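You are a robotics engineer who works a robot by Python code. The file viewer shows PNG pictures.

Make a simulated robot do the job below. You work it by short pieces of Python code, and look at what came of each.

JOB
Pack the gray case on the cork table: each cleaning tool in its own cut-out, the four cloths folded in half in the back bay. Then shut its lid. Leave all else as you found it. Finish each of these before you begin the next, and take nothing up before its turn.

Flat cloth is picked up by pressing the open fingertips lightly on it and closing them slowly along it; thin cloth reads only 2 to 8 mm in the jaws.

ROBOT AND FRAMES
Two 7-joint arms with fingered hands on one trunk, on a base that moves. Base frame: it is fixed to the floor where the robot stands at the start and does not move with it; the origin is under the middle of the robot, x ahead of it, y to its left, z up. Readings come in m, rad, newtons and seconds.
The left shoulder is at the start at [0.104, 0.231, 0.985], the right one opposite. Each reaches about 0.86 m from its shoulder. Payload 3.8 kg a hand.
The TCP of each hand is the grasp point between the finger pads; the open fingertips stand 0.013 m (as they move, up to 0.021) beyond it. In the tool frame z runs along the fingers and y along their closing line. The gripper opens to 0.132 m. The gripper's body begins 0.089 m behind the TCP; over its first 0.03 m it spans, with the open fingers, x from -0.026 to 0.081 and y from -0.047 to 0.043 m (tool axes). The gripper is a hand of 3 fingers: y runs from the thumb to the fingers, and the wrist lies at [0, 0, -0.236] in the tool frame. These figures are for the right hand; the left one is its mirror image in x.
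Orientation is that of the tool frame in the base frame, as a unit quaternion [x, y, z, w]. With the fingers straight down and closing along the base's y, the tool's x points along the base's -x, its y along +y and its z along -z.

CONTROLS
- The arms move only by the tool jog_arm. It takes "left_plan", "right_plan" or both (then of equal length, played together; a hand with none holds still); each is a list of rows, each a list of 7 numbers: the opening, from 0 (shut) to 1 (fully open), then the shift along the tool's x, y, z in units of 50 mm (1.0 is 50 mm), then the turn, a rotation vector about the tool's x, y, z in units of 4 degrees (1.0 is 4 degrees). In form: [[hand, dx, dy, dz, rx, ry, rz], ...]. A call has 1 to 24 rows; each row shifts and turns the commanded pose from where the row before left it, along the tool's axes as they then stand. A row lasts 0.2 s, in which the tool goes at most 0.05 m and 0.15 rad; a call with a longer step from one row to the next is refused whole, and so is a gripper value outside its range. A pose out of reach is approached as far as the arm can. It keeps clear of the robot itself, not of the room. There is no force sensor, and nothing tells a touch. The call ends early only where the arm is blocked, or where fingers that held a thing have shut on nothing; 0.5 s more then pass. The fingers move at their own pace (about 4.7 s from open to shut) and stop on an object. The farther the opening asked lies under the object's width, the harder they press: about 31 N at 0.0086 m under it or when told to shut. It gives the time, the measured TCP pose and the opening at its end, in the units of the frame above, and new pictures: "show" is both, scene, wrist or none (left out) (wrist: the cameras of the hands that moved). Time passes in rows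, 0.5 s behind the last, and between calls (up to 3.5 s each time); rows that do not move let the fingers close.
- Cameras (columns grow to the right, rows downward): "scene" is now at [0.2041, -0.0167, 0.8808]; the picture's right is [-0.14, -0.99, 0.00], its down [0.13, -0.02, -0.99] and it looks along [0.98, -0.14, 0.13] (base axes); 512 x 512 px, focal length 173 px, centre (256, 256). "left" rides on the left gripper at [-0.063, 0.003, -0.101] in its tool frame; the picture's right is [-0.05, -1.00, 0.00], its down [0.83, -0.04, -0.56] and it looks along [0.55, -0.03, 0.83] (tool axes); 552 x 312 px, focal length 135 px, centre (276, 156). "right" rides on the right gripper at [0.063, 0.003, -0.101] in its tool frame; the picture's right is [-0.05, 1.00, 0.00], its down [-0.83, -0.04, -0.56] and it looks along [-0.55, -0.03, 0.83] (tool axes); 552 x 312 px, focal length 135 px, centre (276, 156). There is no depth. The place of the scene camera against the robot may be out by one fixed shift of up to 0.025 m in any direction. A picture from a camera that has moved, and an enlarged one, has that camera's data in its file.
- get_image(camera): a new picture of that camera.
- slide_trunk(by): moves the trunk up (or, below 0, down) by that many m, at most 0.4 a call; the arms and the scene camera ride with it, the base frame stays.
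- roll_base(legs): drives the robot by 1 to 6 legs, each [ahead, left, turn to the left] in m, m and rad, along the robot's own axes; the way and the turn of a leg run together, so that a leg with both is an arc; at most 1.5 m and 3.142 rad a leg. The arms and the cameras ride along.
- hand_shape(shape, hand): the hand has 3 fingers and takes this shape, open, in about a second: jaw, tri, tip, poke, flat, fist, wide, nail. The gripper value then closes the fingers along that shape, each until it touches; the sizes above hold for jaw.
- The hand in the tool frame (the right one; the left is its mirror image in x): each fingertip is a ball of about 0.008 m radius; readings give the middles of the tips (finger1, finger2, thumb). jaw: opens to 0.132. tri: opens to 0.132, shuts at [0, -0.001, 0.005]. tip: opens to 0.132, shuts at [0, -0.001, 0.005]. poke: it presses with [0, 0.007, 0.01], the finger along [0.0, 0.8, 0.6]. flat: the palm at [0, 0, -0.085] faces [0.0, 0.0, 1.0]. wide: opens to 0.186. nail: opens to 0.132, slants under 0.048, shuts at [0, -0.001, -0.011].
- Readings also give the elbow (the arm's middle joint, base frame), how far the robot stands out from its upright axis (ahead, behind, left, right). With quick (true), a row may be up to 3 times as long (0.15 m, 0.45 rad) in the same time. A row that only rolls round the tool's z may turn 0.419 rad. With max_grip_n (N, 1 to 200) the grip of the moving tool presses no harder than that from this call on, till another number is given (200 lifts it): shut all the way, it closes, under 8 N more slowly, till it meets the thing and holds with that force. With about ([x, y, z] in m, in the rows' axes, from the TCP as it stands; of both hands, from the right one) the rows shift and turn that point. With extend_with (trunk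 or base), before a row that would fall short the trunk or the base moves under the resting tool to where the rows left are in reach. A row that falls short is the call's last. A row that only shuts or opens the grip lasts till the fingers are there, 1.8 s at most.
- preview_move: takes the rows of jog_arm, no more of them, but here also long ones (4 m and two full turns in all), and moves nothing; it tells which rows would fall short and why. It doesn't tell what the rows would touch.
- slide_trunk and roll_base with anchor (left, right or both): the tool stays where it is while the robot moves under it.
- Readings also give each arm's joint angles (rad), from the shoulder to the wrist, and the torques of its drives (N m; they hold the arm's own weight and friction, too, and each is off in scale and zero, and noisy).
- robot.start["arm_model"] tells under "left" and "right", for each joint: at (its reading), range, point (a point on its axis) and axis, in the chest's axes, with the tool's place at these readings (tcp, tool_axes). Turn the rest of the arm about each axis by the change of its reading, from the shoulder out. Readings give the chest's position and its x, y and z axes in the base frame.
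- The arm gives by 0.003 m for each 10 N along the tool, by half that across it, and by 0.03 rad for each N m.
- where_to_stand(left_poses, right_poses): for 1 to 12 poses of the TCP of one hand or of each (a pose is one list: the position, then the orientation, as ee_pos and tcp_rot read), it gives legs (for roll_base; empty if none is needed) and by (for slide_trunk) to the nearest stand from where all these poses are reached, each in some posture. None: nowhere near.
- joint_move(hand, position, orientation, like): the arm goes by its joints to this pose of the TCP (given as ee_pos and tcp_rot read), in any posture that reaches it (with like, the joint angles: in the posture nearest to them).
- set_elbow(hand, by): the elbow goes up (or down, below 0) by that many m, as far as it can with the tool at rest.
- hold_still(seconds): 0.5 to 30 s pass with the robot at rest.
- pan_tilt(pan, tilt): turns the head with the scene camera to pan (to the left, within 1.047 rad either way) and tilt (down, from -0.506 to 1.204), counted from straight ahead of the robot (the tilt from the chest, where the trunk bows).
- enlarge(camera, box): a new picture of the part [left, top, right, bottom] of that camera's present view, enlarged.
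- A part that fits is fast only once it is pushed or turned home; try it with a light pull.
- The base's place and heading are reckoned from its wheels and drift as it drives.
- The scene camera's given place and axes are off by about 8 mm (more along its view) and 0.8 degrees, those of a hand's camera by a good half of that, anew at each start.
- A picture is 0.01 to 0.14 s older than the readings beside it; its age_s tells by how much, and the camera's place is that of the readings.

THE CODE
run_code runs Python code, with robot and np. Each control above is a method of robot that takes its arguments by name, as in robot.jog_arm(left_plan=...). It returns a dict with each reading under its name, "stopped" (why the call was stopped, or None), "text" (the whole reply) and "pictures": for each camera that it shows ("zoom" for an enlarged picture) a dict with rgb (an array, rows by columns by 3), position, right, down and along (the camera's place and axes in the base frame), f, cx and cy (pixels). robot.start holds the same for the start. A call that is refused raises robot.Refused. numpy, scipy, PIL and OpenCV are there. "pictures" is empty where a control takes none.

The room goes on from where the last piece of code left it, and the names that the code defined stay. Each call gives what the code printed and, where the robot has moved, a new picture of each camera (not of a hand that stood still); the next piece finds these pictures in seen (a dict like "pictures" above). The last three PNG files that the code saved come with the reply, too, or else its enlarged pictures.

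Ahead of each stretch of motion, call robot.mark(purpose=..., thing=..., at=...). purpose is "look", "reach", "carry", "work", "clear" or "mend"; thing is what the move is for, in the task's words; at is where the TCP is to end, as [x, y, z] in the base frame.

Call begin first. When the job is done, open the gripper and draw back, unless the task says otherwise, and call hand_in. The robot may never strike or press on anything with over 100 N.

Request:
begin()

```text
The code runs in /workdir/runs/start0.
t: 0.0
left_ee_pos: [0.4716, 0.079, 1.0834]
left_tcp_rot: [0.0, 1.0, -0.005, 0.002]
left_opening: 0.1318
left_shape: jaw
left_fingertips: [[-0.0126, 0.0741, 0.0045], [0.0119, 0.0739, 0.0056], [0.0, -0.0752, 0.0046]]
left_joint angles: [2.887, 0.951, -1.511, 1.365, -0.902, 1.918, -0.447]
left_joint torques: [17.47, 0.62, 5.69, -2.96, 0.0, 0.02, -0.02]
left_elbow: [0.332, 0.3171, 1.1978]
right_ee_pos: [0.347, -0.2676, 1.0269]
right_tcp_rot: [-0.003, 1.0, 0.0, -0.002]
right_opening: 0.1318
right_shape: jaw
right_fingertips: [[0.0119, 0.0736, 0.0055], [-0.0111, 0.0731, 0.004], [-0.0001, -0.0749, 0.0045]]
right_joint angles: [2.826, 1.662, -1.354, 2.054, 2.335, -2.009, -0.405]
right_joint torques: [8.94, -3.44, 4.99, -3.78, 0.1, -0.06, 0.15]
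right_elbow: [0.2261, -0.4991, 1.1192]
trunk travel left (down, up): [-0.264, 0.218]
robot x, y, heading: [-0.0004, 0.0022, 0.002]
stands out: [0.56, 0.3, 0.38, 0.57]
chest position: [0.0612, 0.0, 0.9681]
chest axes: [[0.8234, 0.0, -0.5675], [0.0, 1.0, 0.0], [0.5675, 0.0, 0.8234]]
head pan, tilt: [-0.138, -0.129]
at 0 s; pictures: scene, right, left
```

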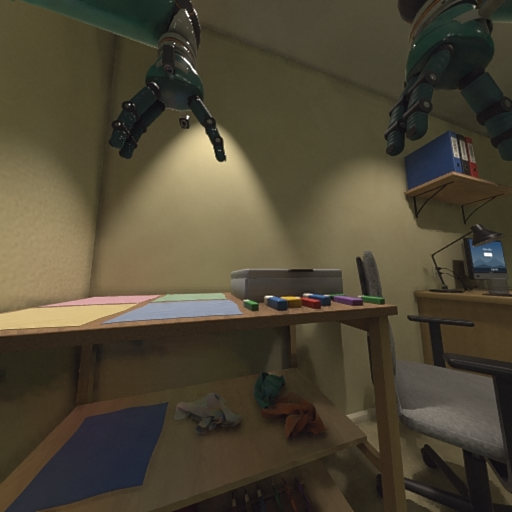

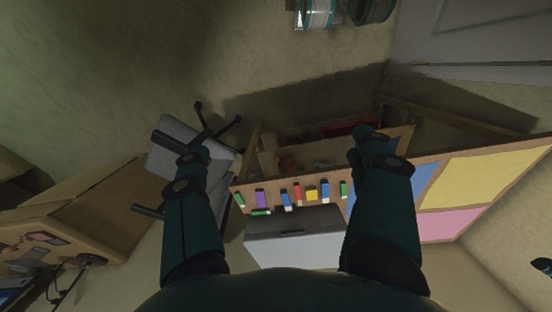

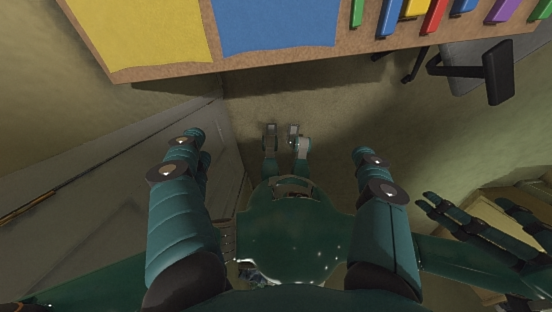

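```python
import json
s=robot.start
for k,v in s.items():
    if k=='pictures':
        for c,p in v.items():
            print(c,{kk:(vv if kk!='rgb' else vv.shape) for kk,vv in p.items()})
    else: print(k,v)
print([m for m in dir(robot) if not m.startswith('_')])
r=robot.enlarge(camera='scene',box=[200,220,410,350])
r=robot.enlarge(camera='right',box=[220,160,370,290])
```

```text
stopped None
text t: 0.0
left_ee_pos: [0.4716, 0.079, 1.0834]
left_tcp_rot: [0.0, 1.0, -0.005, 0.002]
left_opening: 0.1318
left_shape: jaw
left_fingertips: [[-0.0126, 0.0741, 0.0045], [0.0119, 0.0739, 0.0056], [0.0, -0.0752, 0.0046]]
left_joint angles: [2.887, 0.951, -1.511, 1.365, -0.902, 1.918, -0.447]
left_joint torques: [17.47, 0.62, 5.69, -2.96, 0.0, 0.02, -0.02]
left_elbow: [0.332, 0.3171, 1.1978]
right_ee_pos: [0.347, -0.2676, 1.0269]
right_tcp_rot: [-0.003, 1.0, 0.0, -0.002]
right_opening: 0.1318
right_shape: jaw
right_fingertips: [[0.0119, 0.0736, 0.0055], [-0.0111, 0.0731, 0.004], [-0.0001, -0.0749, 0.0045]]
right_joint angles: [2.826, 1.662, -1.354, 2.054, 2.335, -2.009, -0.405]
right_joint torques: [8.94, -3.44, 4.99, -3.78, 0.1, -0.06, 0.15]
right_elbow: [0.2261, -0.4991, 1.1192]
trunk travel left (down, up): [-0.264, 0.218]
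robot x, y, heading: [-0.0004, 0.0022, 0.002]
stands out: [0.56, 0.3, 0.38, 0.57]
chest position: [0.0612, 0.0, 0.9681]
chest axes: [[0.8234, 0.0, -0.5675], [0.0, 1.0, 0.0], [0.5675, 0.0, 0.8234]]
head pan, tilt: [-0.138, -0.129]
t 0.0
left_ee_pos [0.4716, 0.079, 1.0834]
left_tcp_rot [0.0, 1.0, -0.005, 0.002]
left_opening 0.1318
left_shape jaw
left_fingertips [[-0.0126, 0.0741, 0.0045], [0.0119, 0.0739, 0.0056], [0.0, -0.0752, 0.0046]]
left_joint angles [2.887, 0.951, -1.511, 1.365, -0.902, 1.918, -0.447]
left_joint torques [17.47, 0.62, 5.69, -2.96, 0.0, 0.02, -0.02]
left_elbow [0.332, 0.3171, 1.1978]
right_ee_pos [0.347, -0.2676, 1.0269]
right_tcp_rot [-0.003, 1.0, 0.0, -0.002]
right_opening 0.1318
right_shape jaw
right_fingertips [[0.0119, 0.0736, 0.0055], [-0.0111, 0.0731, 0.004], [-0.0001, -0.0749, 0.0045]]
right_joint angles [2.826, 1.662, -1.354, 2.054, 2.335, -2.009, -0.405]
right_joint torques [8.94, -3.44, 4.99, -3.78, 0.1, -0.06, 0.15]
right_elbow [0.2261, -0.4991, 1.1192]
trunk travel left (down, up) [-0.264, 0.218]
robot x, y, heading [-0.0004, 0.0022, 0.002]
stands out [0.56, 0.3, 0.38, 0.57]
chest position [0.0612, 0.0, 0.9681]
chest axes [[0.8234, 0.0, -0.5675], [0.0, 1.0, 0.0], [0.5675, 0.0, 0.8234]]
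head pan, tilt [-0.138, -0.129]
scene {'position': array([ 0.2041, -0.0167,  0.8808]), 'right': array([-0.138 , -0.9904,  0.    ]), 'down': array([ 0.1277, -0.0178, -0.9917]), 'along': array([ 0.9822, -0.1369,  0.1289]), 'f': 173.3, 'cx': 256.0, 'cy': 256.0, 'age_s': 0.023, 'rgb': (512, 512, 3)}
right {'position': array([ 0.2839, -0.265 ,  1.1279]), 'right': array([4.830e-02, 9.989e-01, 6.000e-04]), 'down': array([ 0.832 , -0.0405,  0.5534]), 'along': array([ 0.5527, -0.0262, -0.833 ]), 'f': 135.0, 'cx': 276.0, 'cy': 156.0, 'age_s': 0.037, 'rgb': (312, 552, 3)}
left {'position': array([0.5336, 0.0828, 1.183 ]), 'right': array([ 0.0509, -0.9986,  0.0092]), 'down': array([-0.8332, -0.0374,  0.5516]), 'along': array([-0.5505, -0.0358, -0.834 ]), 'f': 135.0, 'cx': 276.0, 'cy': 156.0, 'age_s': 0.039, 'rgb': (312, 552, 3)}
arm_model {'left': {'at': [2.8866, 0.95103, -1.51163, 1.3652, -0.90216, 1.91864, -0.44663], 'range': [[-1.15192, 2.96706], [-0.40143, 2.56563], [-2.56563, 2.56563], [0.03491, 2.51327], [-2.86234, 2.86234], [-2.00713, 2.00713], [-3.00197, 3.00197]], 'point': [[0.02, 0.1739, 0.0], [0.0251, 0.231, 0.0383], [0.0445, 0.265, 0.1268], [0.0926, 0.3167, 0.3432], [0.1107, 0.2521, 0.417], [0.1378, 0.0811, 0.5219], [0.1692, 0.0806, 0.4767]], 'axis': [[0.0, -0.9553, -0.2955], [-0.9677, -0.0745, 0.2409], [-0.2006, -0.3514, -0.9145], [0.975, 0.0192, -0.2213], [-0.1343, 0.8446, -0.5183], [0.7433, 0.4318, 0.511], [-0.5703, 0.0098, 0.8214]], 'slides': [False, False, False, False, False, False, False], 'tcp': [0.2726, 0.0788, 0.3278], 'tool_axes': [[-0.8214, 0.0002, -0.5703], [0.0057, 1.0, -0.0079], [0.5703, -0.0098, -0.8214]]}, 'right': {'at': [2.82499, 1.6619, -1.35385, 2.05513, 2.33508, -2.00852, -0.40492], 'range': [[-1.15192, 2.96706], [-0.40143, 2.56563], [-2.56563, 2.56563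], [0.03491, 2.51327], [-2.86234, 2.86234], [-2.00713, 2.00713], [-3.00197, 3.00197]], 'point': [[0.02, -0.1739, 0.0], [0.0264, -0.2312, 0.038], [0.0326, -0.3159, 0.0842], [0.0499, -0.4995, 0.2177], [0.0579, -0.4363, 0.2945], [0.0684, -0.2675, 0.4056], [0.0995, -0.2675, 0.3602]], 'axis': [[0.0, -0.9553, 0.2955], [0.9503, -0.092, -0.2974], [0.0645, -0.8764, 0.4773], [-0.9936, -0.0119, 0.1125], [0.0522, 0.8342, 0.549], [0.76, -0.3898, 0.52], [0.5646, -0.0003, -0.8254]], 'slides': [False, False, False, False, False, False, False], 'tcp': [0.2019, -0.2676, 0.2105], 'tool_axes': [[-0.8254, -0.0045, -0.5646], [-0.0036, 1.0, -0.0028], [0.5646, -0.0003, -0.8254]]}}
['Refused', 'start']
at 0 s; pictures: 002_zoom.png, 003_zoom.png
```

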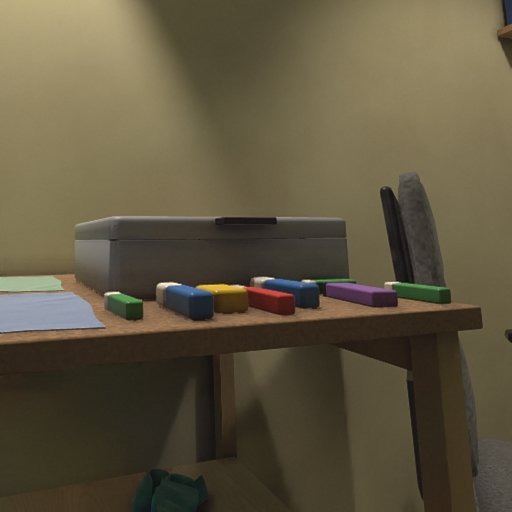

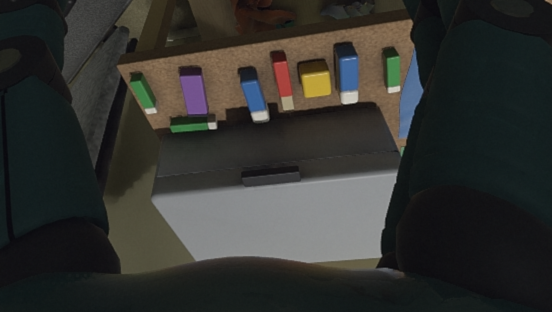

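```python
from PIL import Image, ImageDraw
import cv2
from scipy.spatial.transform import Rotation as Rot
np.set_printoptions(precision=4,suppress=True,linewidth=160)
def ray(p,u,v):
    d=np.array(p['along'])+np.array(p['right'])*(u-p['cx'])/p['f']+np.array(p['down'])*(v-p['cy'])/p['f']
    return np.array(p['position']),d/np.linalg.norm(d)
def hit(p,u,v,z):
    o,d=ray(p,u,v); return o+d*(z-o[2])/d[2]
def proj(p,X):
    d=np.asarray(X,float)-np.array(p['position']); z=d@np.array(p['along'])
    return np.stack([p['cx']+p['f']*(d@np.array(p['right']))/z,p['cy']+p['f']*(d@np.array(p['down']))/z],-1)
def tri(*obs):
    A=np.zeros((3,3));b=np.zeros(3);rs=[]
    for p,u,v in obs:
        o,d=ray(p,u,v);M=np.eye(3)-np.outer(d,d);A+=M;b+=M@o;rs.append((o,M))
    X=np.linalg.solve(A,b);return X,[float(np.linalg.norm(M@(X-o))) for o,M in rs]
def zoom(cam,box):
    r=robot.enlarge(camera=cam,box=[int(b) for b in box]); return r['pictures']['zoom']
def save(p,name,scale=1):
    a=p['rgb'] if isinstance(p,dict) else p
    im=Image.fromarray(np.asarray(a).astype(np.uint8))
    if scale!=1: im=im.resize((int(im.width*scale),int(im.height*scale)),Image.LANCZOS)
    im.save(name)
Z={}
Z['s0']=zoom('scene',[220,240,400,330])
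Z['r0']=zoom('right',[220,160,370,290])
Z['l0']=zoom('left',[330,0,552,110])
Z['l0b']=zoom('left',[40,0,350,110])
Z['r0b']=zoom('right',[400,130,552,260])
for k,p in Z.items(): print(k,{kk:(vv if kk!='rgb' else vv.shape) for kk,vv in p.items()})
save(Z['s0'],'a.png',2);save(Z['l0'],'b.png',2);save(Z['r0'],'c.png',2)
```

```text
s0 {'position': array([ 0.2041, -0.0167,  0.8808]), 'right': array([-0.138 , -0.9904,  0.    ]), 'down': array([ 0.1277, -0.0178, -0.9917]), 'along': array([ 0.9822, -0.1369,  0.1289]), 'f': 493.0, 'cx': 102.4, 'cy': 173.5, 'age_s': 0.023, 'rgb': (512, 512, 3)}
r0 {'position': array([ 0.2839, -0.265 ,  1.1279]), 'right': array([0.0483, 0.9989, 0.0006]), 'down': array([ 0.832 , -0.0405,  0.5534]), 'along': array([ 0.5527, -0.0262, -0.833 ]), 'f': 324.1, 'cx': 230.4, 'cy': -9.6, 'age_s': 0.037, 'rgb': (312, 552, 3)}
l0 {'position': array([0.5336, 0.0828, 1.183 ]), 'right': array([ 0.0509, -0.9986,  0.0092]), 'down': array([-0.8332, -0.0374,  0.5516]), 'along': array([-0.5505, -0.0358, -0.834 ]), 'f': 335.8, 'cx': -134.3, 'cy': 387.9, 'age_s': 0.039, 'rgb': (312, 552, 3)}
l0b {'position': array([0.5336, 0.0828, 1.183 ]), 'right': array([ 0.0509, -0.9986,  0.0092]), 'down': array([-0.8332, -0.0374,  0.5516]), 'along': array([-0.5505, -0.0358, -0.834 ]), 'f': 240.5, 'cx': 420.2, 'cy': 277.8, 'age_s': 0.039, 'rgb': (312, 552, 3)}
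r0b {'position': array([ 0.2839, -0.265 ,  1.1279]), 'right': array([0.0483, 0.9989, 0.0006]), 'down': array([ 0.832 , -0.0405,  0.5534]), 'along': array([ 0.5527, -0.0262, -0.833 ]), 'f': 324.1, 'cx': -110.4, 'cy': 62.4, 'age_s': 0.037, 'rgb': (312, 552, 3)}
at 0 s; pictures: a.png, b.png, c.png
```

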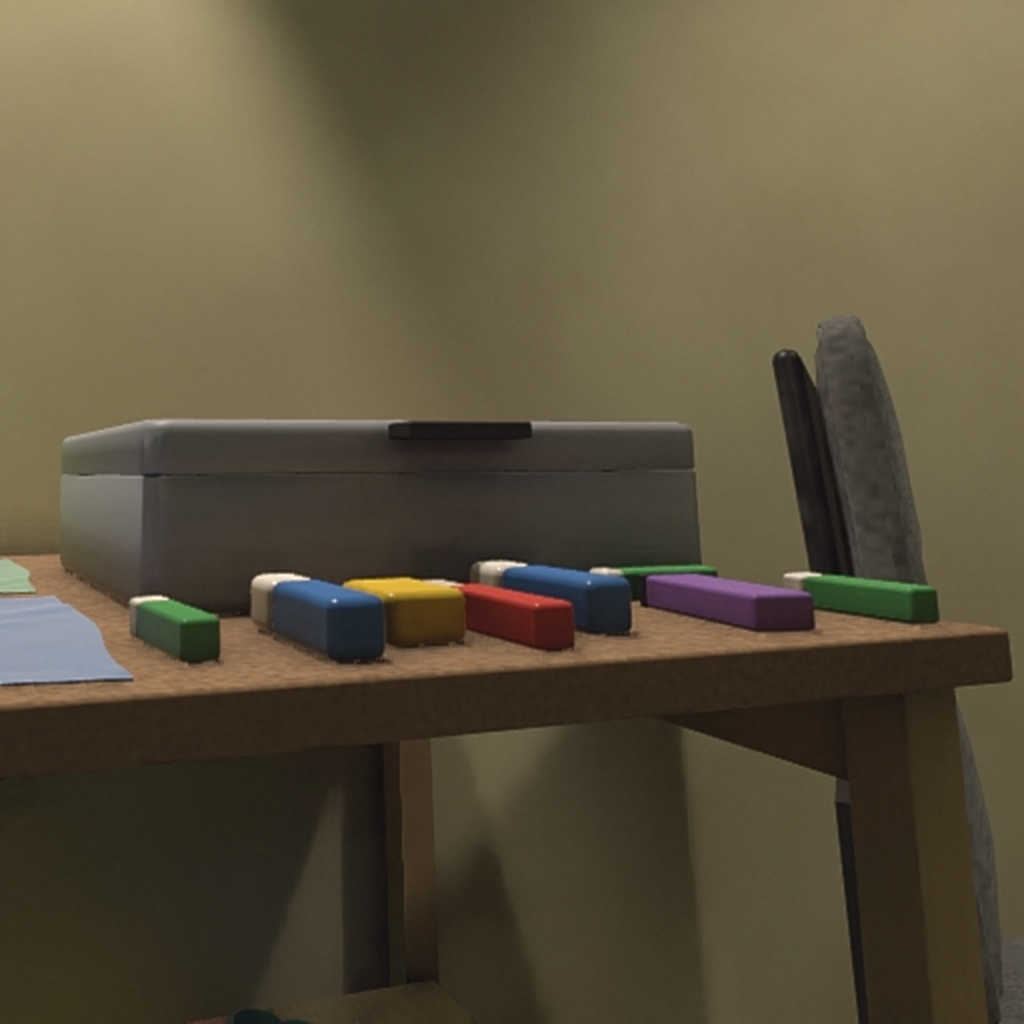

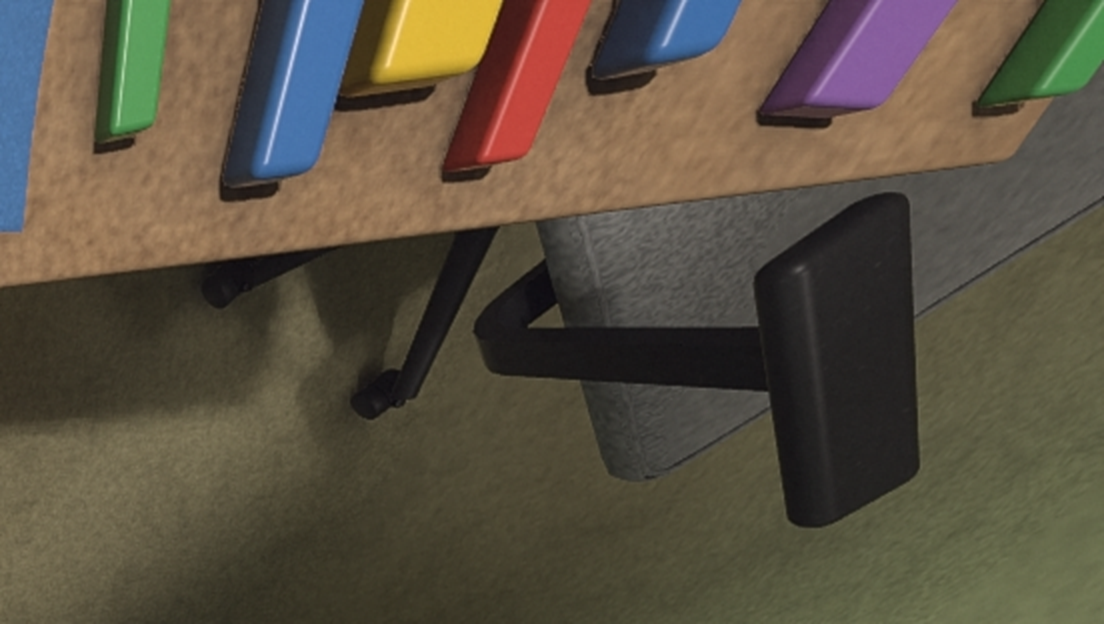

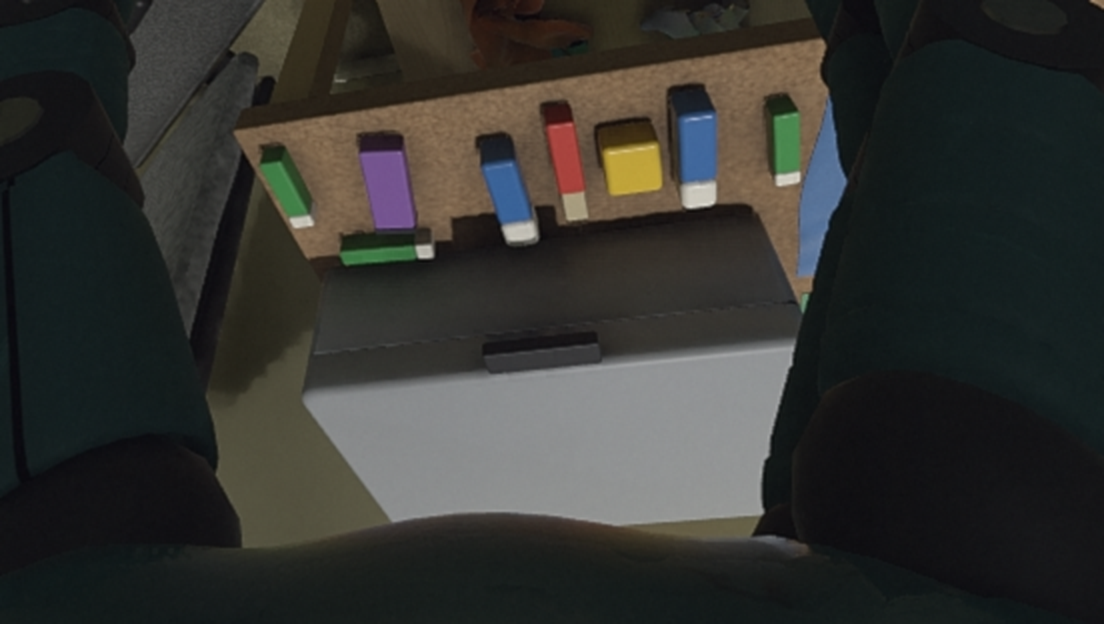

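```python
S,R,L=Z['s0'],Z['r0'],Z['l0']
print('corner',tri((S,504,316),(R,118.5,64),(L,506,80)))
print('corner',tri((R,118.5,64),(L,506,80)))
print('lid FR top',tri((S,346,212),(R,152,199)))
print('seam FR',tri((S,347,234.5),(R,157,177)))
print('tab R top',tri((S,266,211),(R,243.5,186)))
print('tab L top',tri((S,196,211.5),(R,300.5,180)))
print('case bottom FL',tri((S,72,305),(R,377,104)))
print('red near top',tri((S,278,301),(R,279,54),(L,251,79)))
print('green near top',tri((S,100,309),(R,390,52),(L,65,66)))
for nm,(u,v) in dict(FR=(118.5,64),FL=(411,19)).items(): print(nm,hit(R,u,v,0.8))
P0=robot.start['pictures']
save(Z['l0b'],'a.png',2);save(Z['r0b'],'b.png',2);save(P0['scene'],'c.png',2)
```

```text
corner (array([ 0.6158, -0.4432,  0.8104]), [0.003079443569004403, 0.007115992795727209, 0.007470119386578405])
corner (array([ 0.6158, -0.4403,  0.8126]), [0.00702759216121557, 0.007027592161215809])
lid FR top (array([ 0.7672, -0.398 ,  0.9128]), [0.0012456782508277718, 0.0012456782508277616])
seam FR (array([ 0.7641, -0.3955,  0.8851]), [0.000996992173586698, 0.0009969921735867768])
tab R top (array([ 0.7305, -0.2726,  0.9134]), [0.004583416781690405, 0.004583416781690539])
tab L top (array([ 0.7322, -0.1945,  0.91  ]), [0.0007209190305630122, 0.000720919030563053])
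case bottom FL (array([ 0.7153, -0.0586,  0.8116]), [0.0022926036657846954, 0.002292603665784644])
red near top (array([ 0.5995, -0.2188,  0.8258]), [0.002792758624148476, 0.010333855937359963, 0.008512119164956106])
green near top (array([ 0.6023, -0.0713,  0.8222]), [0.0025539434501943904, 0.007067000725496178, 0.0058447843870612715])
FR [ 0.6199 -0.4412  0.8   ]
FL [ 0.5571 -0.0446  0.8   ]
at 0 s; pictures: a.png, b.png, c.png
```

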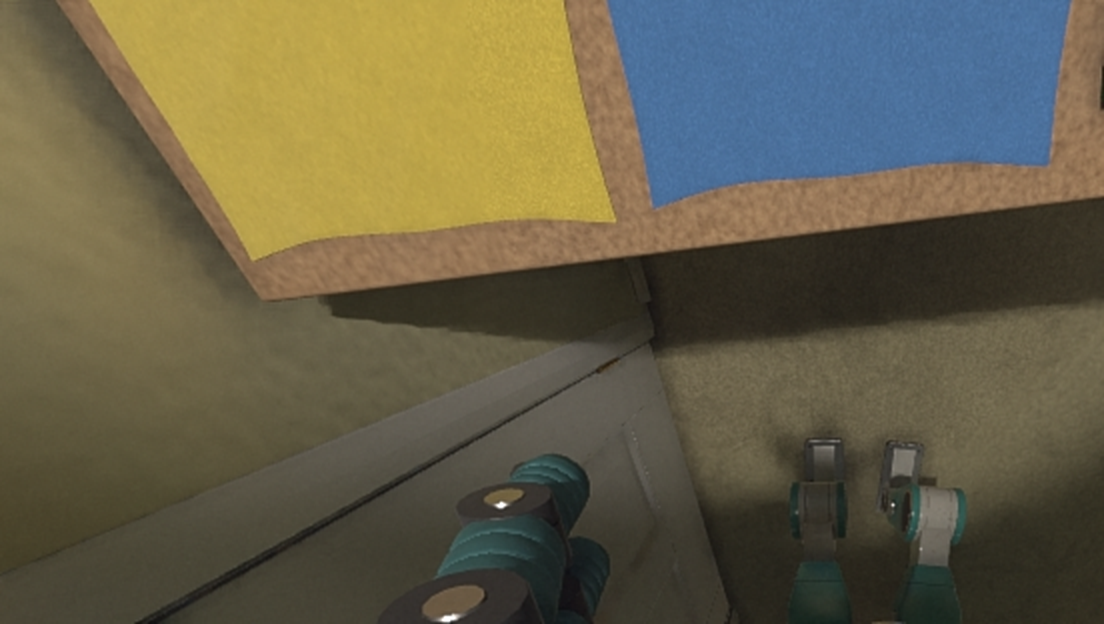

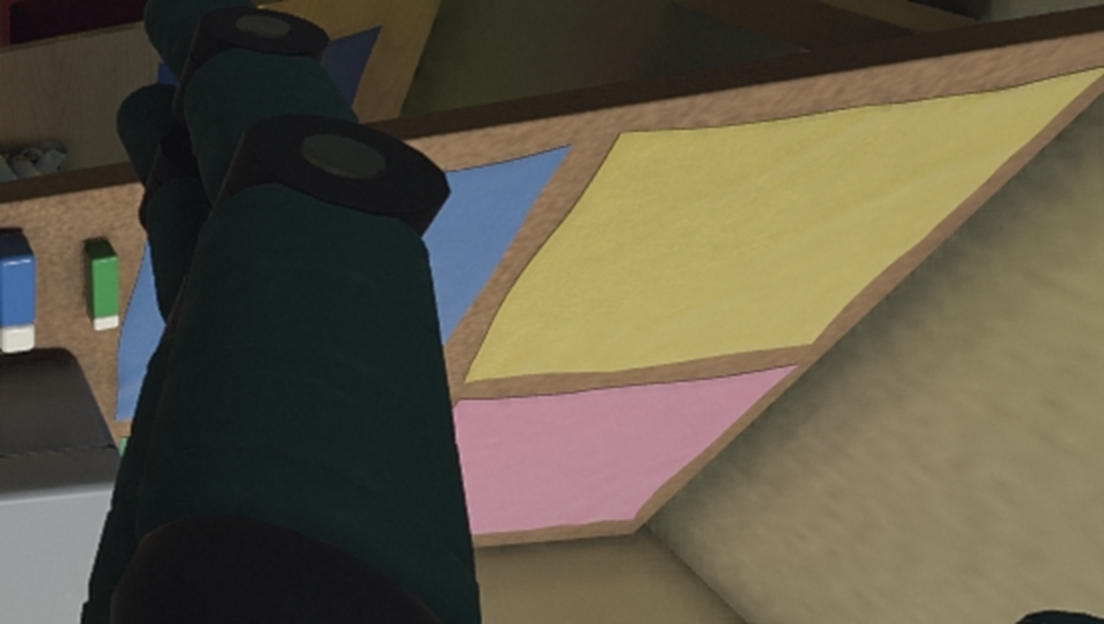

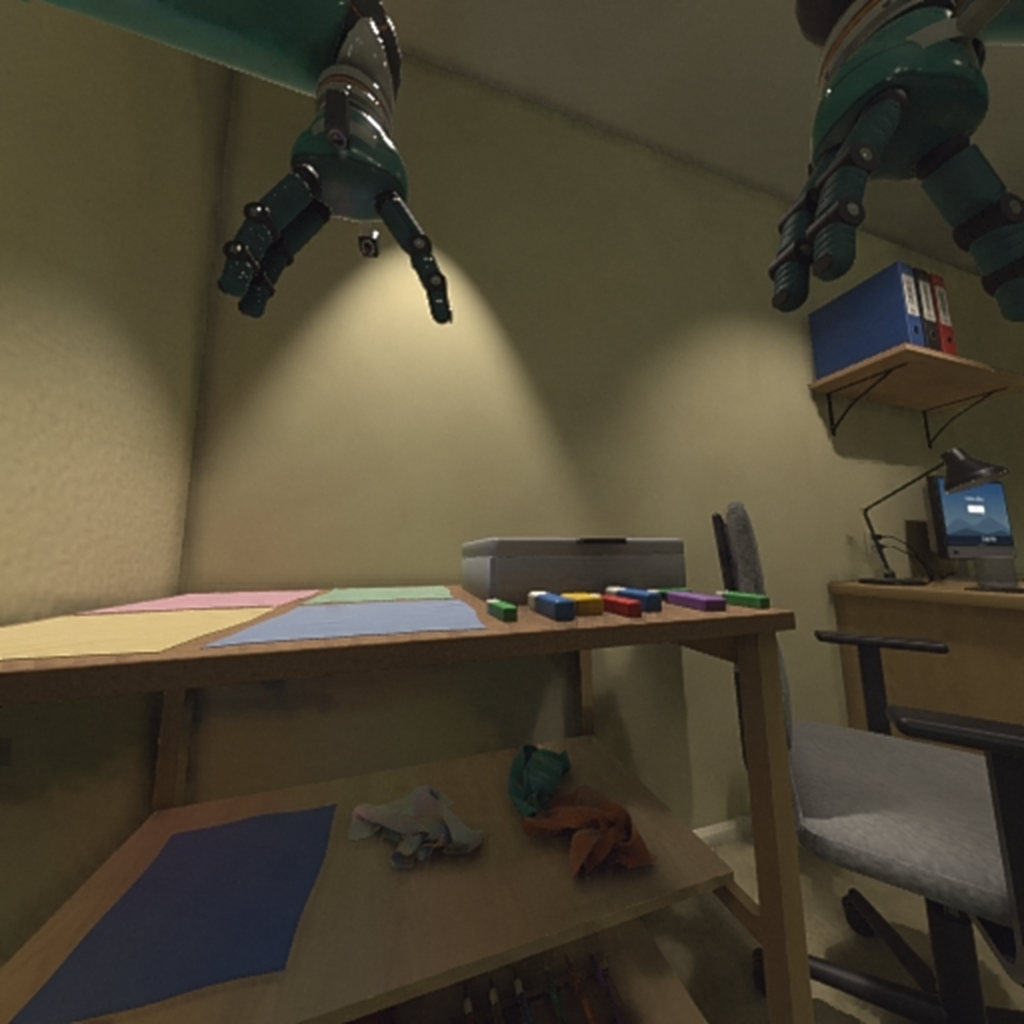

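```python
zt=0.81
Lb,Rb=Z['l0b'],Z['r0b']
print('FL',hit(Lb,131,150,zt),'front pt',hit(Lb,551,99,zt), 'FR',hit(L,506,80,zt))
for nm,(u,v) in dict(yFL=(126,130),yFR=(308,111),bFL=(326,104),bFR=(525,82)).items(): print(nm,hit(Lb,u,v,zt))
for nm,(u,v) in dict(yFR=(310,66),yBR=(232,191),yBL=(406,172),pFL=(399,183),pBL=(316,260),tBL=(318,266),bFL=(285,73),bBR=(58,210)).items(): print(nm,hit(Rb,u,v,zt))
print('lid BR', hit(R,195,260,0.912), 'FR',hit(R,152,199,0.912))
Z['s0b']=zoom('scene',[150,330,410,512])
Z['s0c']=zoom('scene',[210,440,330,512])
Z['s0d']=zoom('scene',[220,250,280,310])
save(Z['s0b'],'a.png',2);save(Z['s0c'],'b.png',2);save(Z['s0d'],'c.png',2)
```

```text
FL [0.4782 0.4711 0.81  ] front pt [ 0.5627 -0.0831  0.81  ] FR [ 0.6212 -0.4548  0.81  ]
yFL [0.5019 0.4635 0.81  ]
yFR [0.5347 0.2221 0.81  ]
bFL [0.5432 0.1982 0.81  ]
bFR [ 0.5773 -0.0457  0.81  ]
yFR [0.5243 0.2234 0.81  ]
yBR [0.7684 0.2605 0.81  ]
yBL [0.733  0.4999 0.81  ]
pFL [0.7602 0.5112 0.81  ]
pBL [1.0057 0.5466 0.81  ]
tBL [1.0313 0.5674 0.81  ]
bFL [0.5333 0.2001 0.81  ]
bBR [ 0.8077 -0.0053  0.81  ]
lid BR [ 1.0019 -0.3629  0.912 ] FR [ 0.7712 -0.398   0.912 ]
at 0 s; pictures: a.png, b.png, c.png
```

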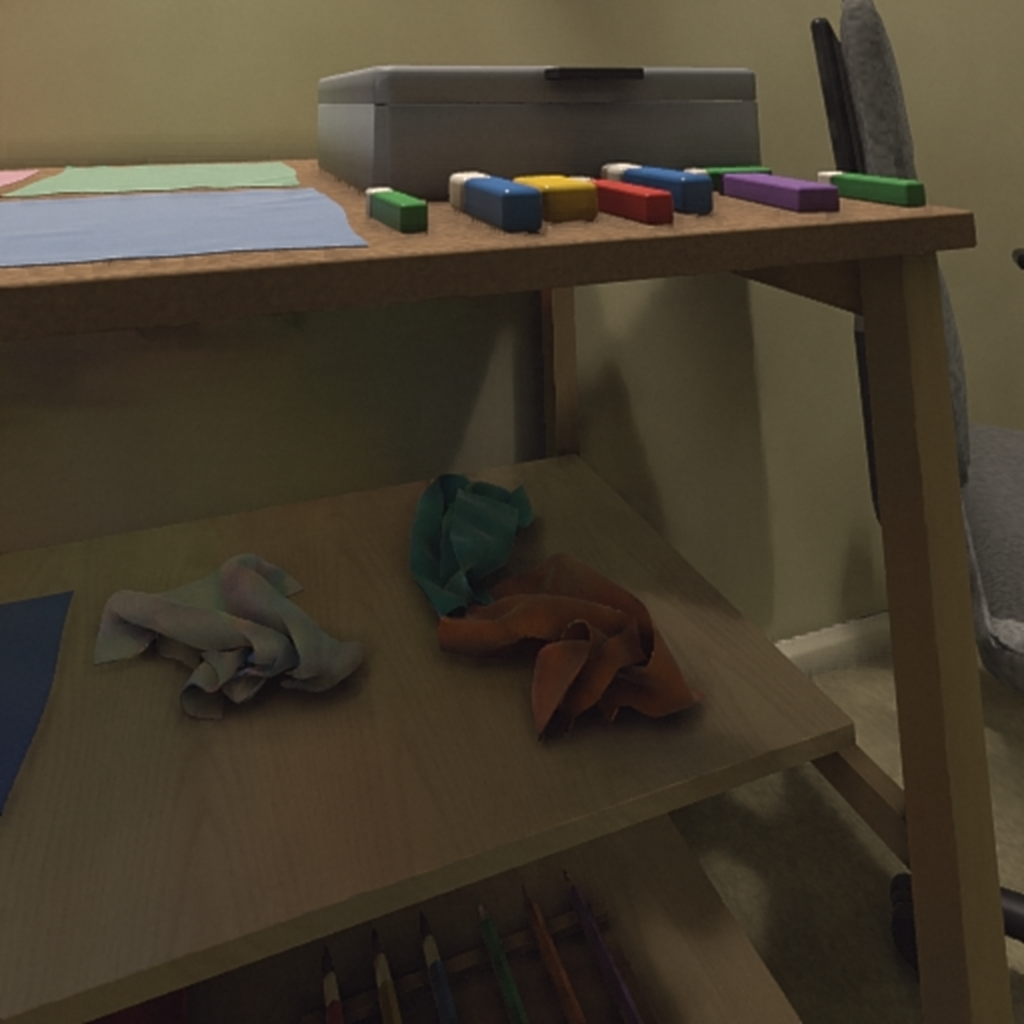

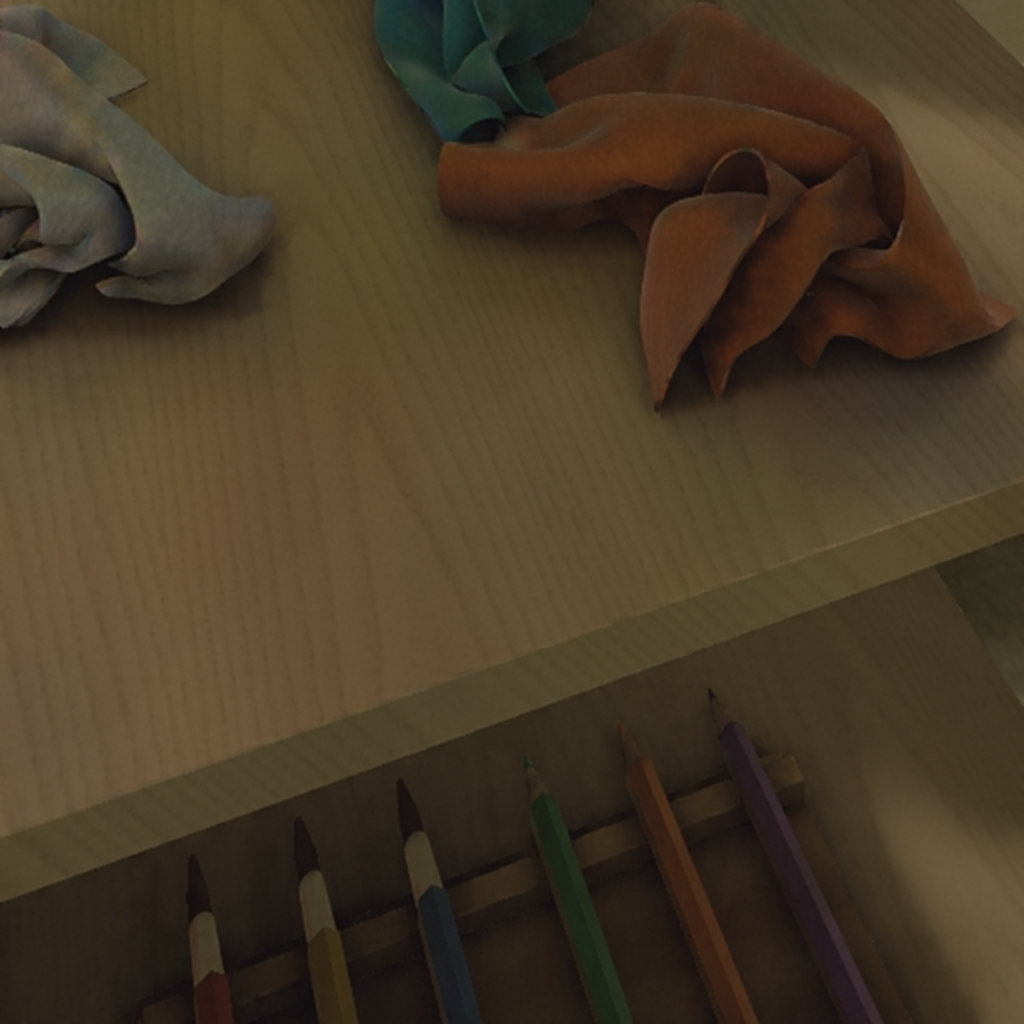

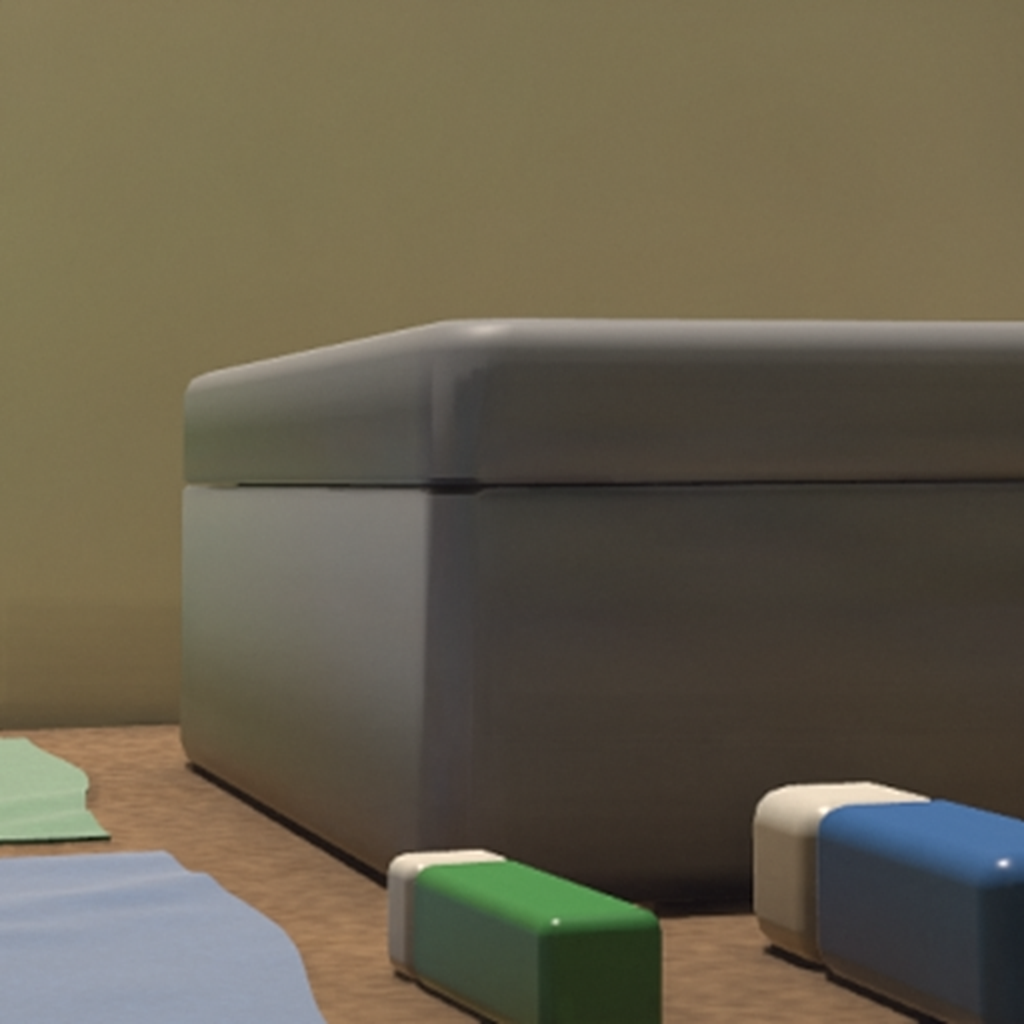

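```python
def vline(obs):
    A=[];b=[]
    for p,u,v in obs:
        o,d=ray(p,u,v); n=np.array([-d[1],d[0]]);n/=np.linalg.norm(n);A.append(n);b.append(n@o[:2])
    return np.linalg.lstsq(np.array(A),np.array(b),rcond=None)[0]
print('room corner',vline([(P0['scene'],90,290),(P0['scene'],114,50),(Rb,330,267),(Rb,372,309)]))
print('door/floor', hit(Lb,327,170,0), hit(Lb,365,308,0))
print('skirting back', hit(Z['s0b'],440,330,0),hit(Z['s0b'],400,345,0))
print('chair arm', tri((L,447,100),(P0['scene'],408,316)))
AM=robot.start['arm_model']
def fk_chest(h,q):
    m=AM[h]; Rm=np.eye(3); t=np.zeros(3); pts=[];axs=[]
    for i in range(7):
        p=np.array(m['point'][i]);a=np.array(m['axis'][i]);a=a/np.linalg.norm(a)
        pts.append(Rm@p+t);axs.append(Rm@a)
        Ri=Rot.from_rotvec(a*(q[i]-m['at'][i])).as_matrix()
        t=t+Rm@(p-Ri@p);Rm=Rm@Ri
    T=np.array(m['tool_axes']).T
    return Rm@np.array(m['tcp'])+t, Rm@T, np.array(pts),np.array(axs)
def chest(s): return np.array(s['chest position']),np.array(s['chest axes']).T
def fk(h,q,ch):
    c,C=ch; p,Rm,pts,axs=fk_chest(h,q); return c+C@p,C@Rm,c+pts@C.T,axs@C.T
ch=chest(robot.start)
for h in ('left','right'):
    p,Rm,pts,axs=fk(h,robot.start[h+'_joint angles'],ch); print(h,p,Rot.from_matrix(Rm).as_quat());print(pts)
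    print(np.linalg.norm(pts[3]-pts[1]),np.linalg.norm(pts[5]-pts[3]))
def Rdown(yaw,tilt=0,roll=0):
    # yaw about base z; tilt>0: fingers lean along the yawed +x ; roll>0: lean along yawed +y
    return Rot.from_euler('z',yaw).as_matrix()@Rot.from_euler('y',-tilt).as_matrix()@Rot.from_euler('x',roll).as_matrix()@np.diag([-1.,1,-1])
def Q(Rm): return [float(x) for x in Rot.from_matrix(Rm).as_quat()]
th=0.153
poses=[[0.62,-0.08,0.82]+Q(Rdown(th)),[0.66,-0.42,0.82]+Q(Rdown(th)),[0.85,-0.35,0.88]+Q(Rdown(th)),[0.8,-0.08,0.88]+Q(Rdown(th))]
r=robot.where_to_stand(right_poses=poses);print(r['text'])
poses+=[[0.98,-0.2,0.88]+Q(Rdown(th))]
r=robot.where_to_stand(right_poses=poses);print(r['text'])
```

```text
room corner [1.0171 0.5709]
door/floor [0.319  0.4841 0.    ] [-0.4951  0.3739  0.    ]
skirting back [ 1.3056 -0.917   0.    ] [ 1.2717 -0.7515  0.    ]
chair arm (array([ 0.61  , -0.4641,  0.7815]), [0.005593792579246986, 0.00559379257924712])
left [0.4716 0.0785 1.0836] [ 0.0005  1.     -0.0055  0.0021]
[[0.0777 0.1739 0.9567]
 [0.1036 0.231  0.9854]
 [0.1698 0.265  1.0473]
 [0.3321 0.3167 1.1982]
 [0.3889 0.2521 1.2488]
 [0.4706 0.0811 1.32  ]
 [0.4708 0.0805 1.2649]]
0.3238348699067724 0.29914140426931396
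right [ 0.347  -0.2677  1.0273] [-0.002   1.      0.0001 -0.0014]
[[ 0.0777 -0.1739  0.9567]
 [ 0.1045 -0.2312  0.9844]
 [ 0.1358 -0.3159  1.019 ]
 [ 0.2257 -0.4995  1.1191]
 [ 0.2759 -0.4364  1.1779]
 [ 0.3476 -0.2677  1.2637]
 [ 0.3475 -0.2677  1.2086]]
0.32377564499398837 0.2991224265374882
legs: [[0.3, 0.0, 0.0]]
by: 0.0
legs: [[0.3, 0.0, 0.0], [0.0, 0.0, 0.262]]
by: 0.0
at 0 s; pictures: scene
```

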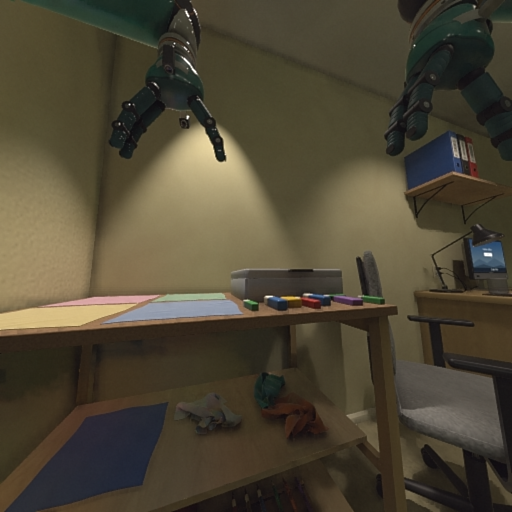

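```python
def brief(r):
    for k in ('t','stopped','left_ee_pos','left_tcp_rot','left_opening','left_joint angles','left_elbow','right_ee_pos','right_tcp_rot','right_opening','right_joint angles','right_elbow','robot x, y, heading','stands out','chest position','chest axes','trunk travel left (down, up)','head pan, tilt'):
        if k in r: print(k,r[k])
robot.mark(purpose='look',thing='gray case and cleaning tools',at=[0.347,-0.268,1.23])
ST=robot.slide_trunk(by=0.2); print(ST['text'])
```

```text
t: 3.6
left_ee_pos: [0.4722, 0.0792, 1.2824]
left_tcp_rot: [0.001, 1.0, -0.005, 0.002]
left_opening: 0.1318
left_shape: jaw
left_fingertips: [[-0.0126, 0.0741, 0.0045], [0.0119, 0.0739, 0.0056], [0.0, -0.0752, 0.0046]]
left_joint angles: [2.309, 0.757, -1.271, 1.084, -1.11, 2.011, -0.604]
left_joint torques: [20.57, 2.92, 5.4, -1.55, -0.03, 0.1, -0.03]
left_elbow: [0.3009, 0.2832, 1.3779]
right_ee_pos: [0.3471, -0.2672, 1.2259]
right_tcp_rot: [-0.003, 1.0, 0.001, -0.001]
right_opening: 0.1318
right_shape: jaw
right_fingertips: [[0.0119, 0.0736, 0.0055], [-0.0111, 0.0731, 0.004], [-0.0001, -0.0749, 0.0045]]
right_joint angles: [2.049, 1.475, -1.049, 1.888, 2.183, -2.005, -0.517]
right_joint torques: [14.13, 0.7, 5.86, -3.16, 0.12, -0.13, 0.17]
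right_elbow: [0.1972, -0.4851, 1.3219]
trunk travel left (down, up): [-0.464, 0.018]
robot x, y, heading: [-0.0003, 0.0022, 0.002]
stands out: [0.56, 0.28, 0.35, 0.55]
chest position: [-0.0012, 0.0002, 1.1683]
chest axes: [[0.9783, 0.0, -0.2072], [0.0, 1.0, 0.0], [0.2072, 0.0, 0.9783]]
head pan, tilt: [-0.138, -0.002]
at 4 s; pictures: scene, right, left
```

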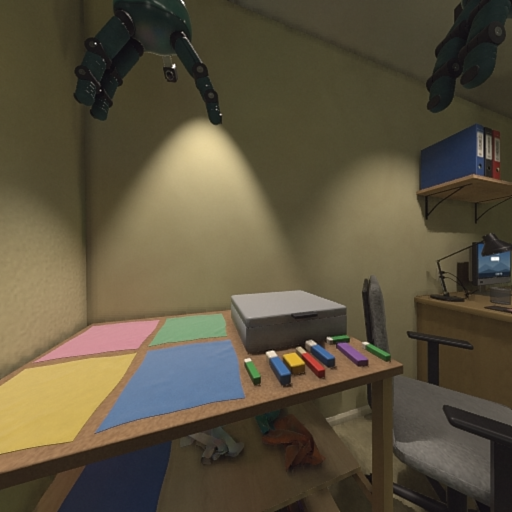

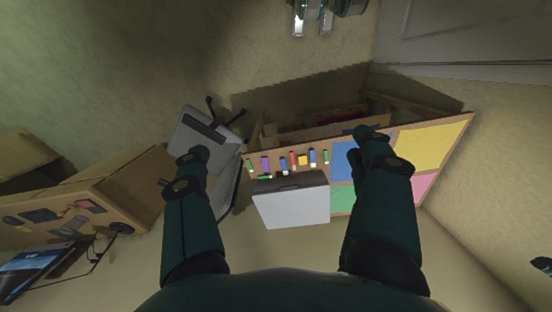

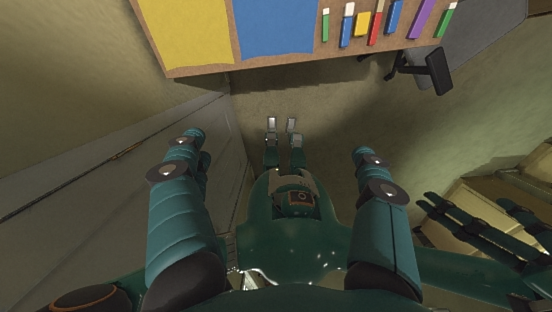

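```python
P1=seen
print({k:v for k,v in P1['scene'].items() if k!='rgb'})
Z['s1']=zoom('scene',[220,250,410,440])
Z['r1']=zoom('right',[220,140,380,230])
Z['l1']=zoom('left',[200,100,380,260])
Z['r1b']=zoom('right',[260,0,400,80])
Z['l1b']=zoom('left',[300,0,470,90])
save(Z['s1'],'a.png',2);save(Z['r1'],'b.png',2);save(Z['l1'],'c.png',2)
```

```text
{'position': array([ 0.2319, -0.0173,  1.0916]), 'right': array([-0.138 , -0.9904,  0.    ]), 'down': array([ 0.0016, -0.0002, -1.    ]), 'along': array([ 0.9904, -0.138 ,  0.0017]), 'f': 173.3, 'cx': 256.0, 'cy': 256.0, 'age_s': 0.035}
at 4 s; pictures: a.png, b.png, c.png
```

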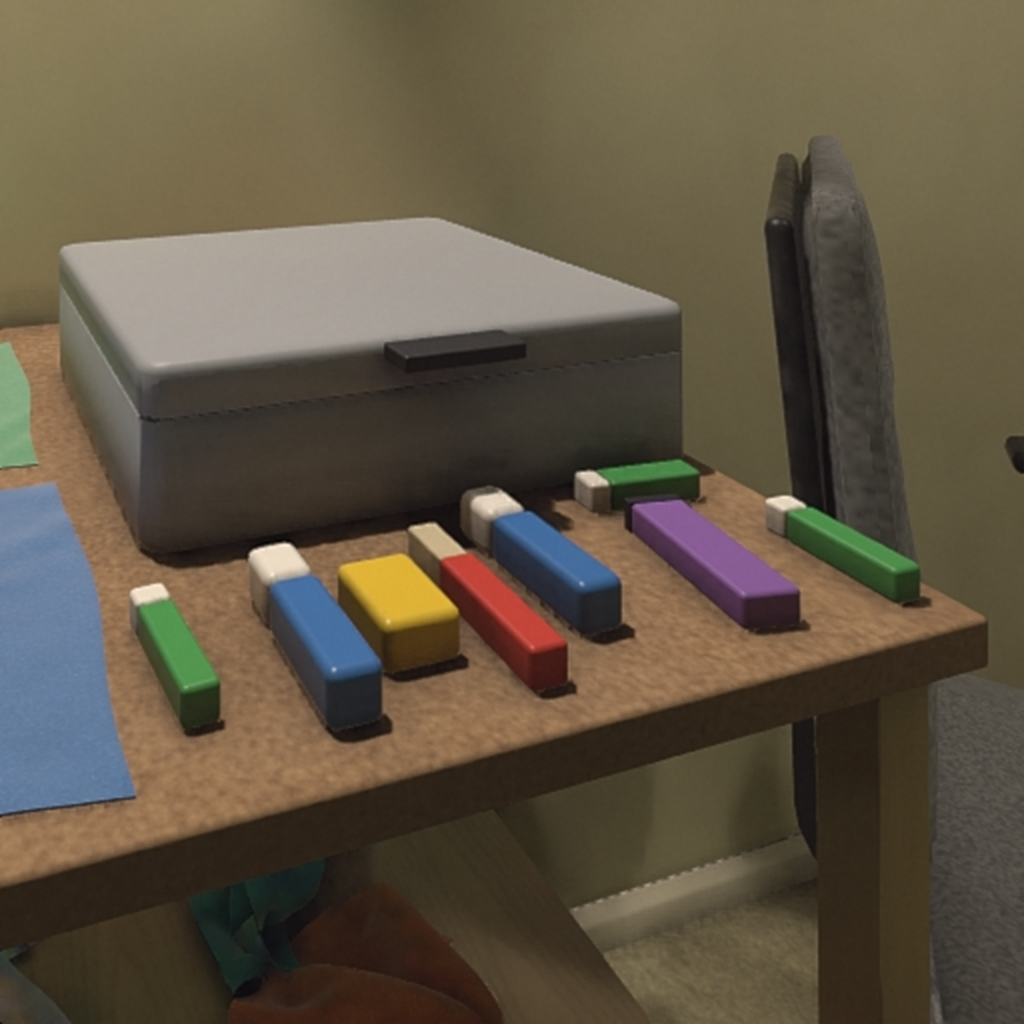

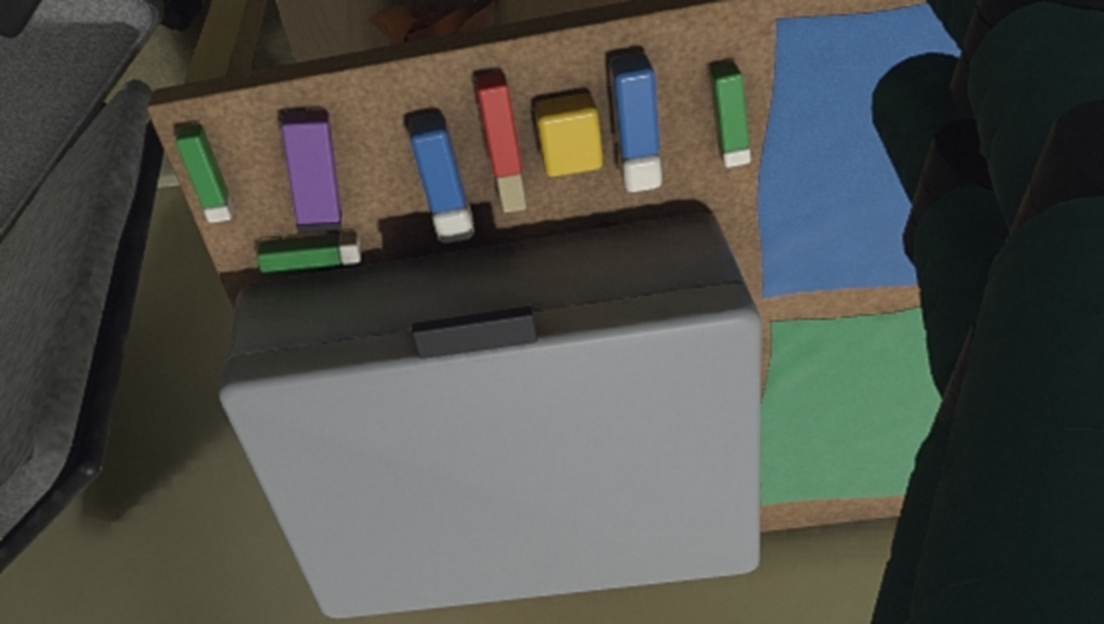

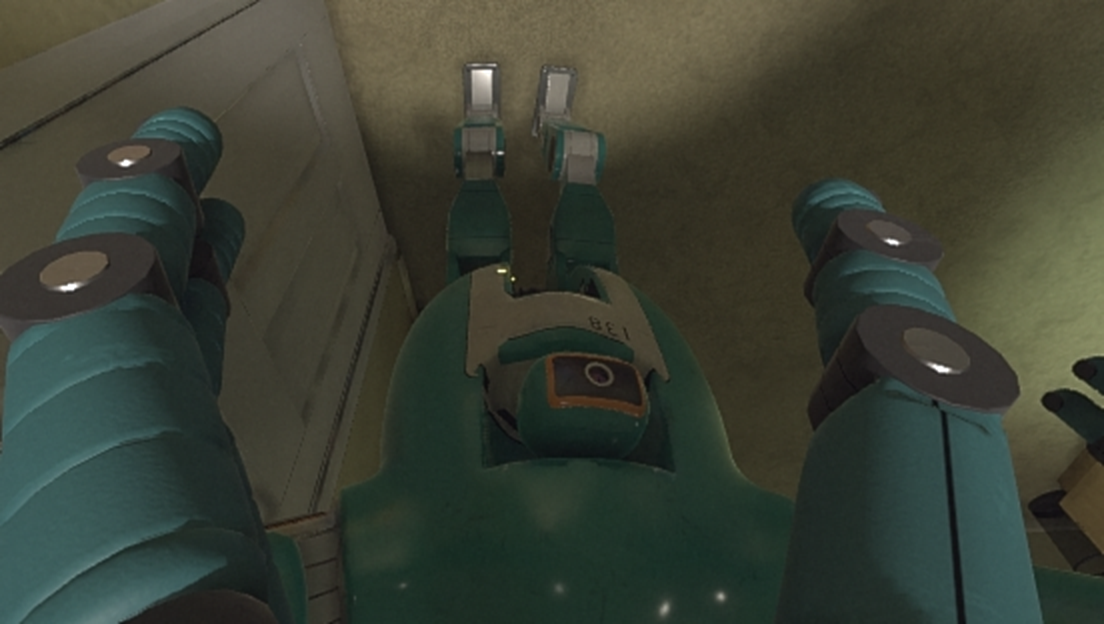

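```python
S1,R1=Z['s1'],Z['r1']
pts={'lidFL':((144,368),(759,318)),'lidFR':((680,303),(221,396)),'lidBL':((60,246),(759,570)),'lidBR':((436,218),(326,617)),
'tabFL':((409,353),(535,316)),'tabFR':((525,340),(415,329)),'tabBL':((386,344),(537,343)),'tabBR':((502,330),(417,357)),
'corner':((985,621),(150,105)),'blueFR':((134,797),(777,19)),'blueBR':((56,484),(763,297)),'greenFR':((36,464),(772,321)),'greenBR':((10,343),(761,505))}
for k,(a,b) in pts.items(): print(k,tri((S1,a[0]/2,a[1]/2),(R1,b[0]/2,b[1]/2)))
save(Z['l1b'],'a.png',2);save(Z['r1b'],'b.png',2)
Z['s1b']=zoom('scene',[0,260,250,510]);save(Z['s1b'],'c.png',2)
```

```text
lidFL (array([ 0.717 , -0.0572,  0.9194]), [0.002058956132716608, 0.002058956132716625])
lidFR (array([ 0.7656, -0.3955,  0.9252]), [0.0012027996104229655, 0.001202799610422811])
lidBL (array([ 0.9888, -0.0125,  0.9235]), [0.0026175324435699526, 0.002617532443570078])
lidBR (array([ 1.0377, -0.3498,  0.9258]), [0.0005618881544166203, 0.0005618881544163489])
tabFL (array([ 0.7023, -0.1955,  0.9253]), [0.0016264680980854805, 0.0016264680980855966])
tabFR (array([ 0.7129, -0.2672,  0.9242]), [0.00014399692211943313, 0.00014399692211951296])
tabBL (array([ 0.7303, -0.1927,  0.9211]), [0.0018557343883695368, 0.00185573438836973])
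tabBR (array([ 0.7407, -0.267 ,  0.9213]), [0.0003763841157725987, 0.0003763841157726172])
corner (array([ 0.6041, -0.4319,  0.8249]), [0.000834822930719049, 0.0008348229307191164])
blueFR (array([ 0.5611, -0.0408,  0.8243]), [0.0015247760129294054, 0.0015247760129294483])
blueBR (array([ 0.7935, -0.0108,  0.8264]), [0.002853143892356328, 0.002853143892356345])
greenFR (array([0.8201, 0.0012, 0.8264]), [0.002125699538506075, 0.0021256995385061477])
greenBR (array([1.0506, 0.0309, 0.8282]), [0.003460853138530909, 0.0034608531385309353])
at 4 s; pictures: a.png, b.png, c.png
```

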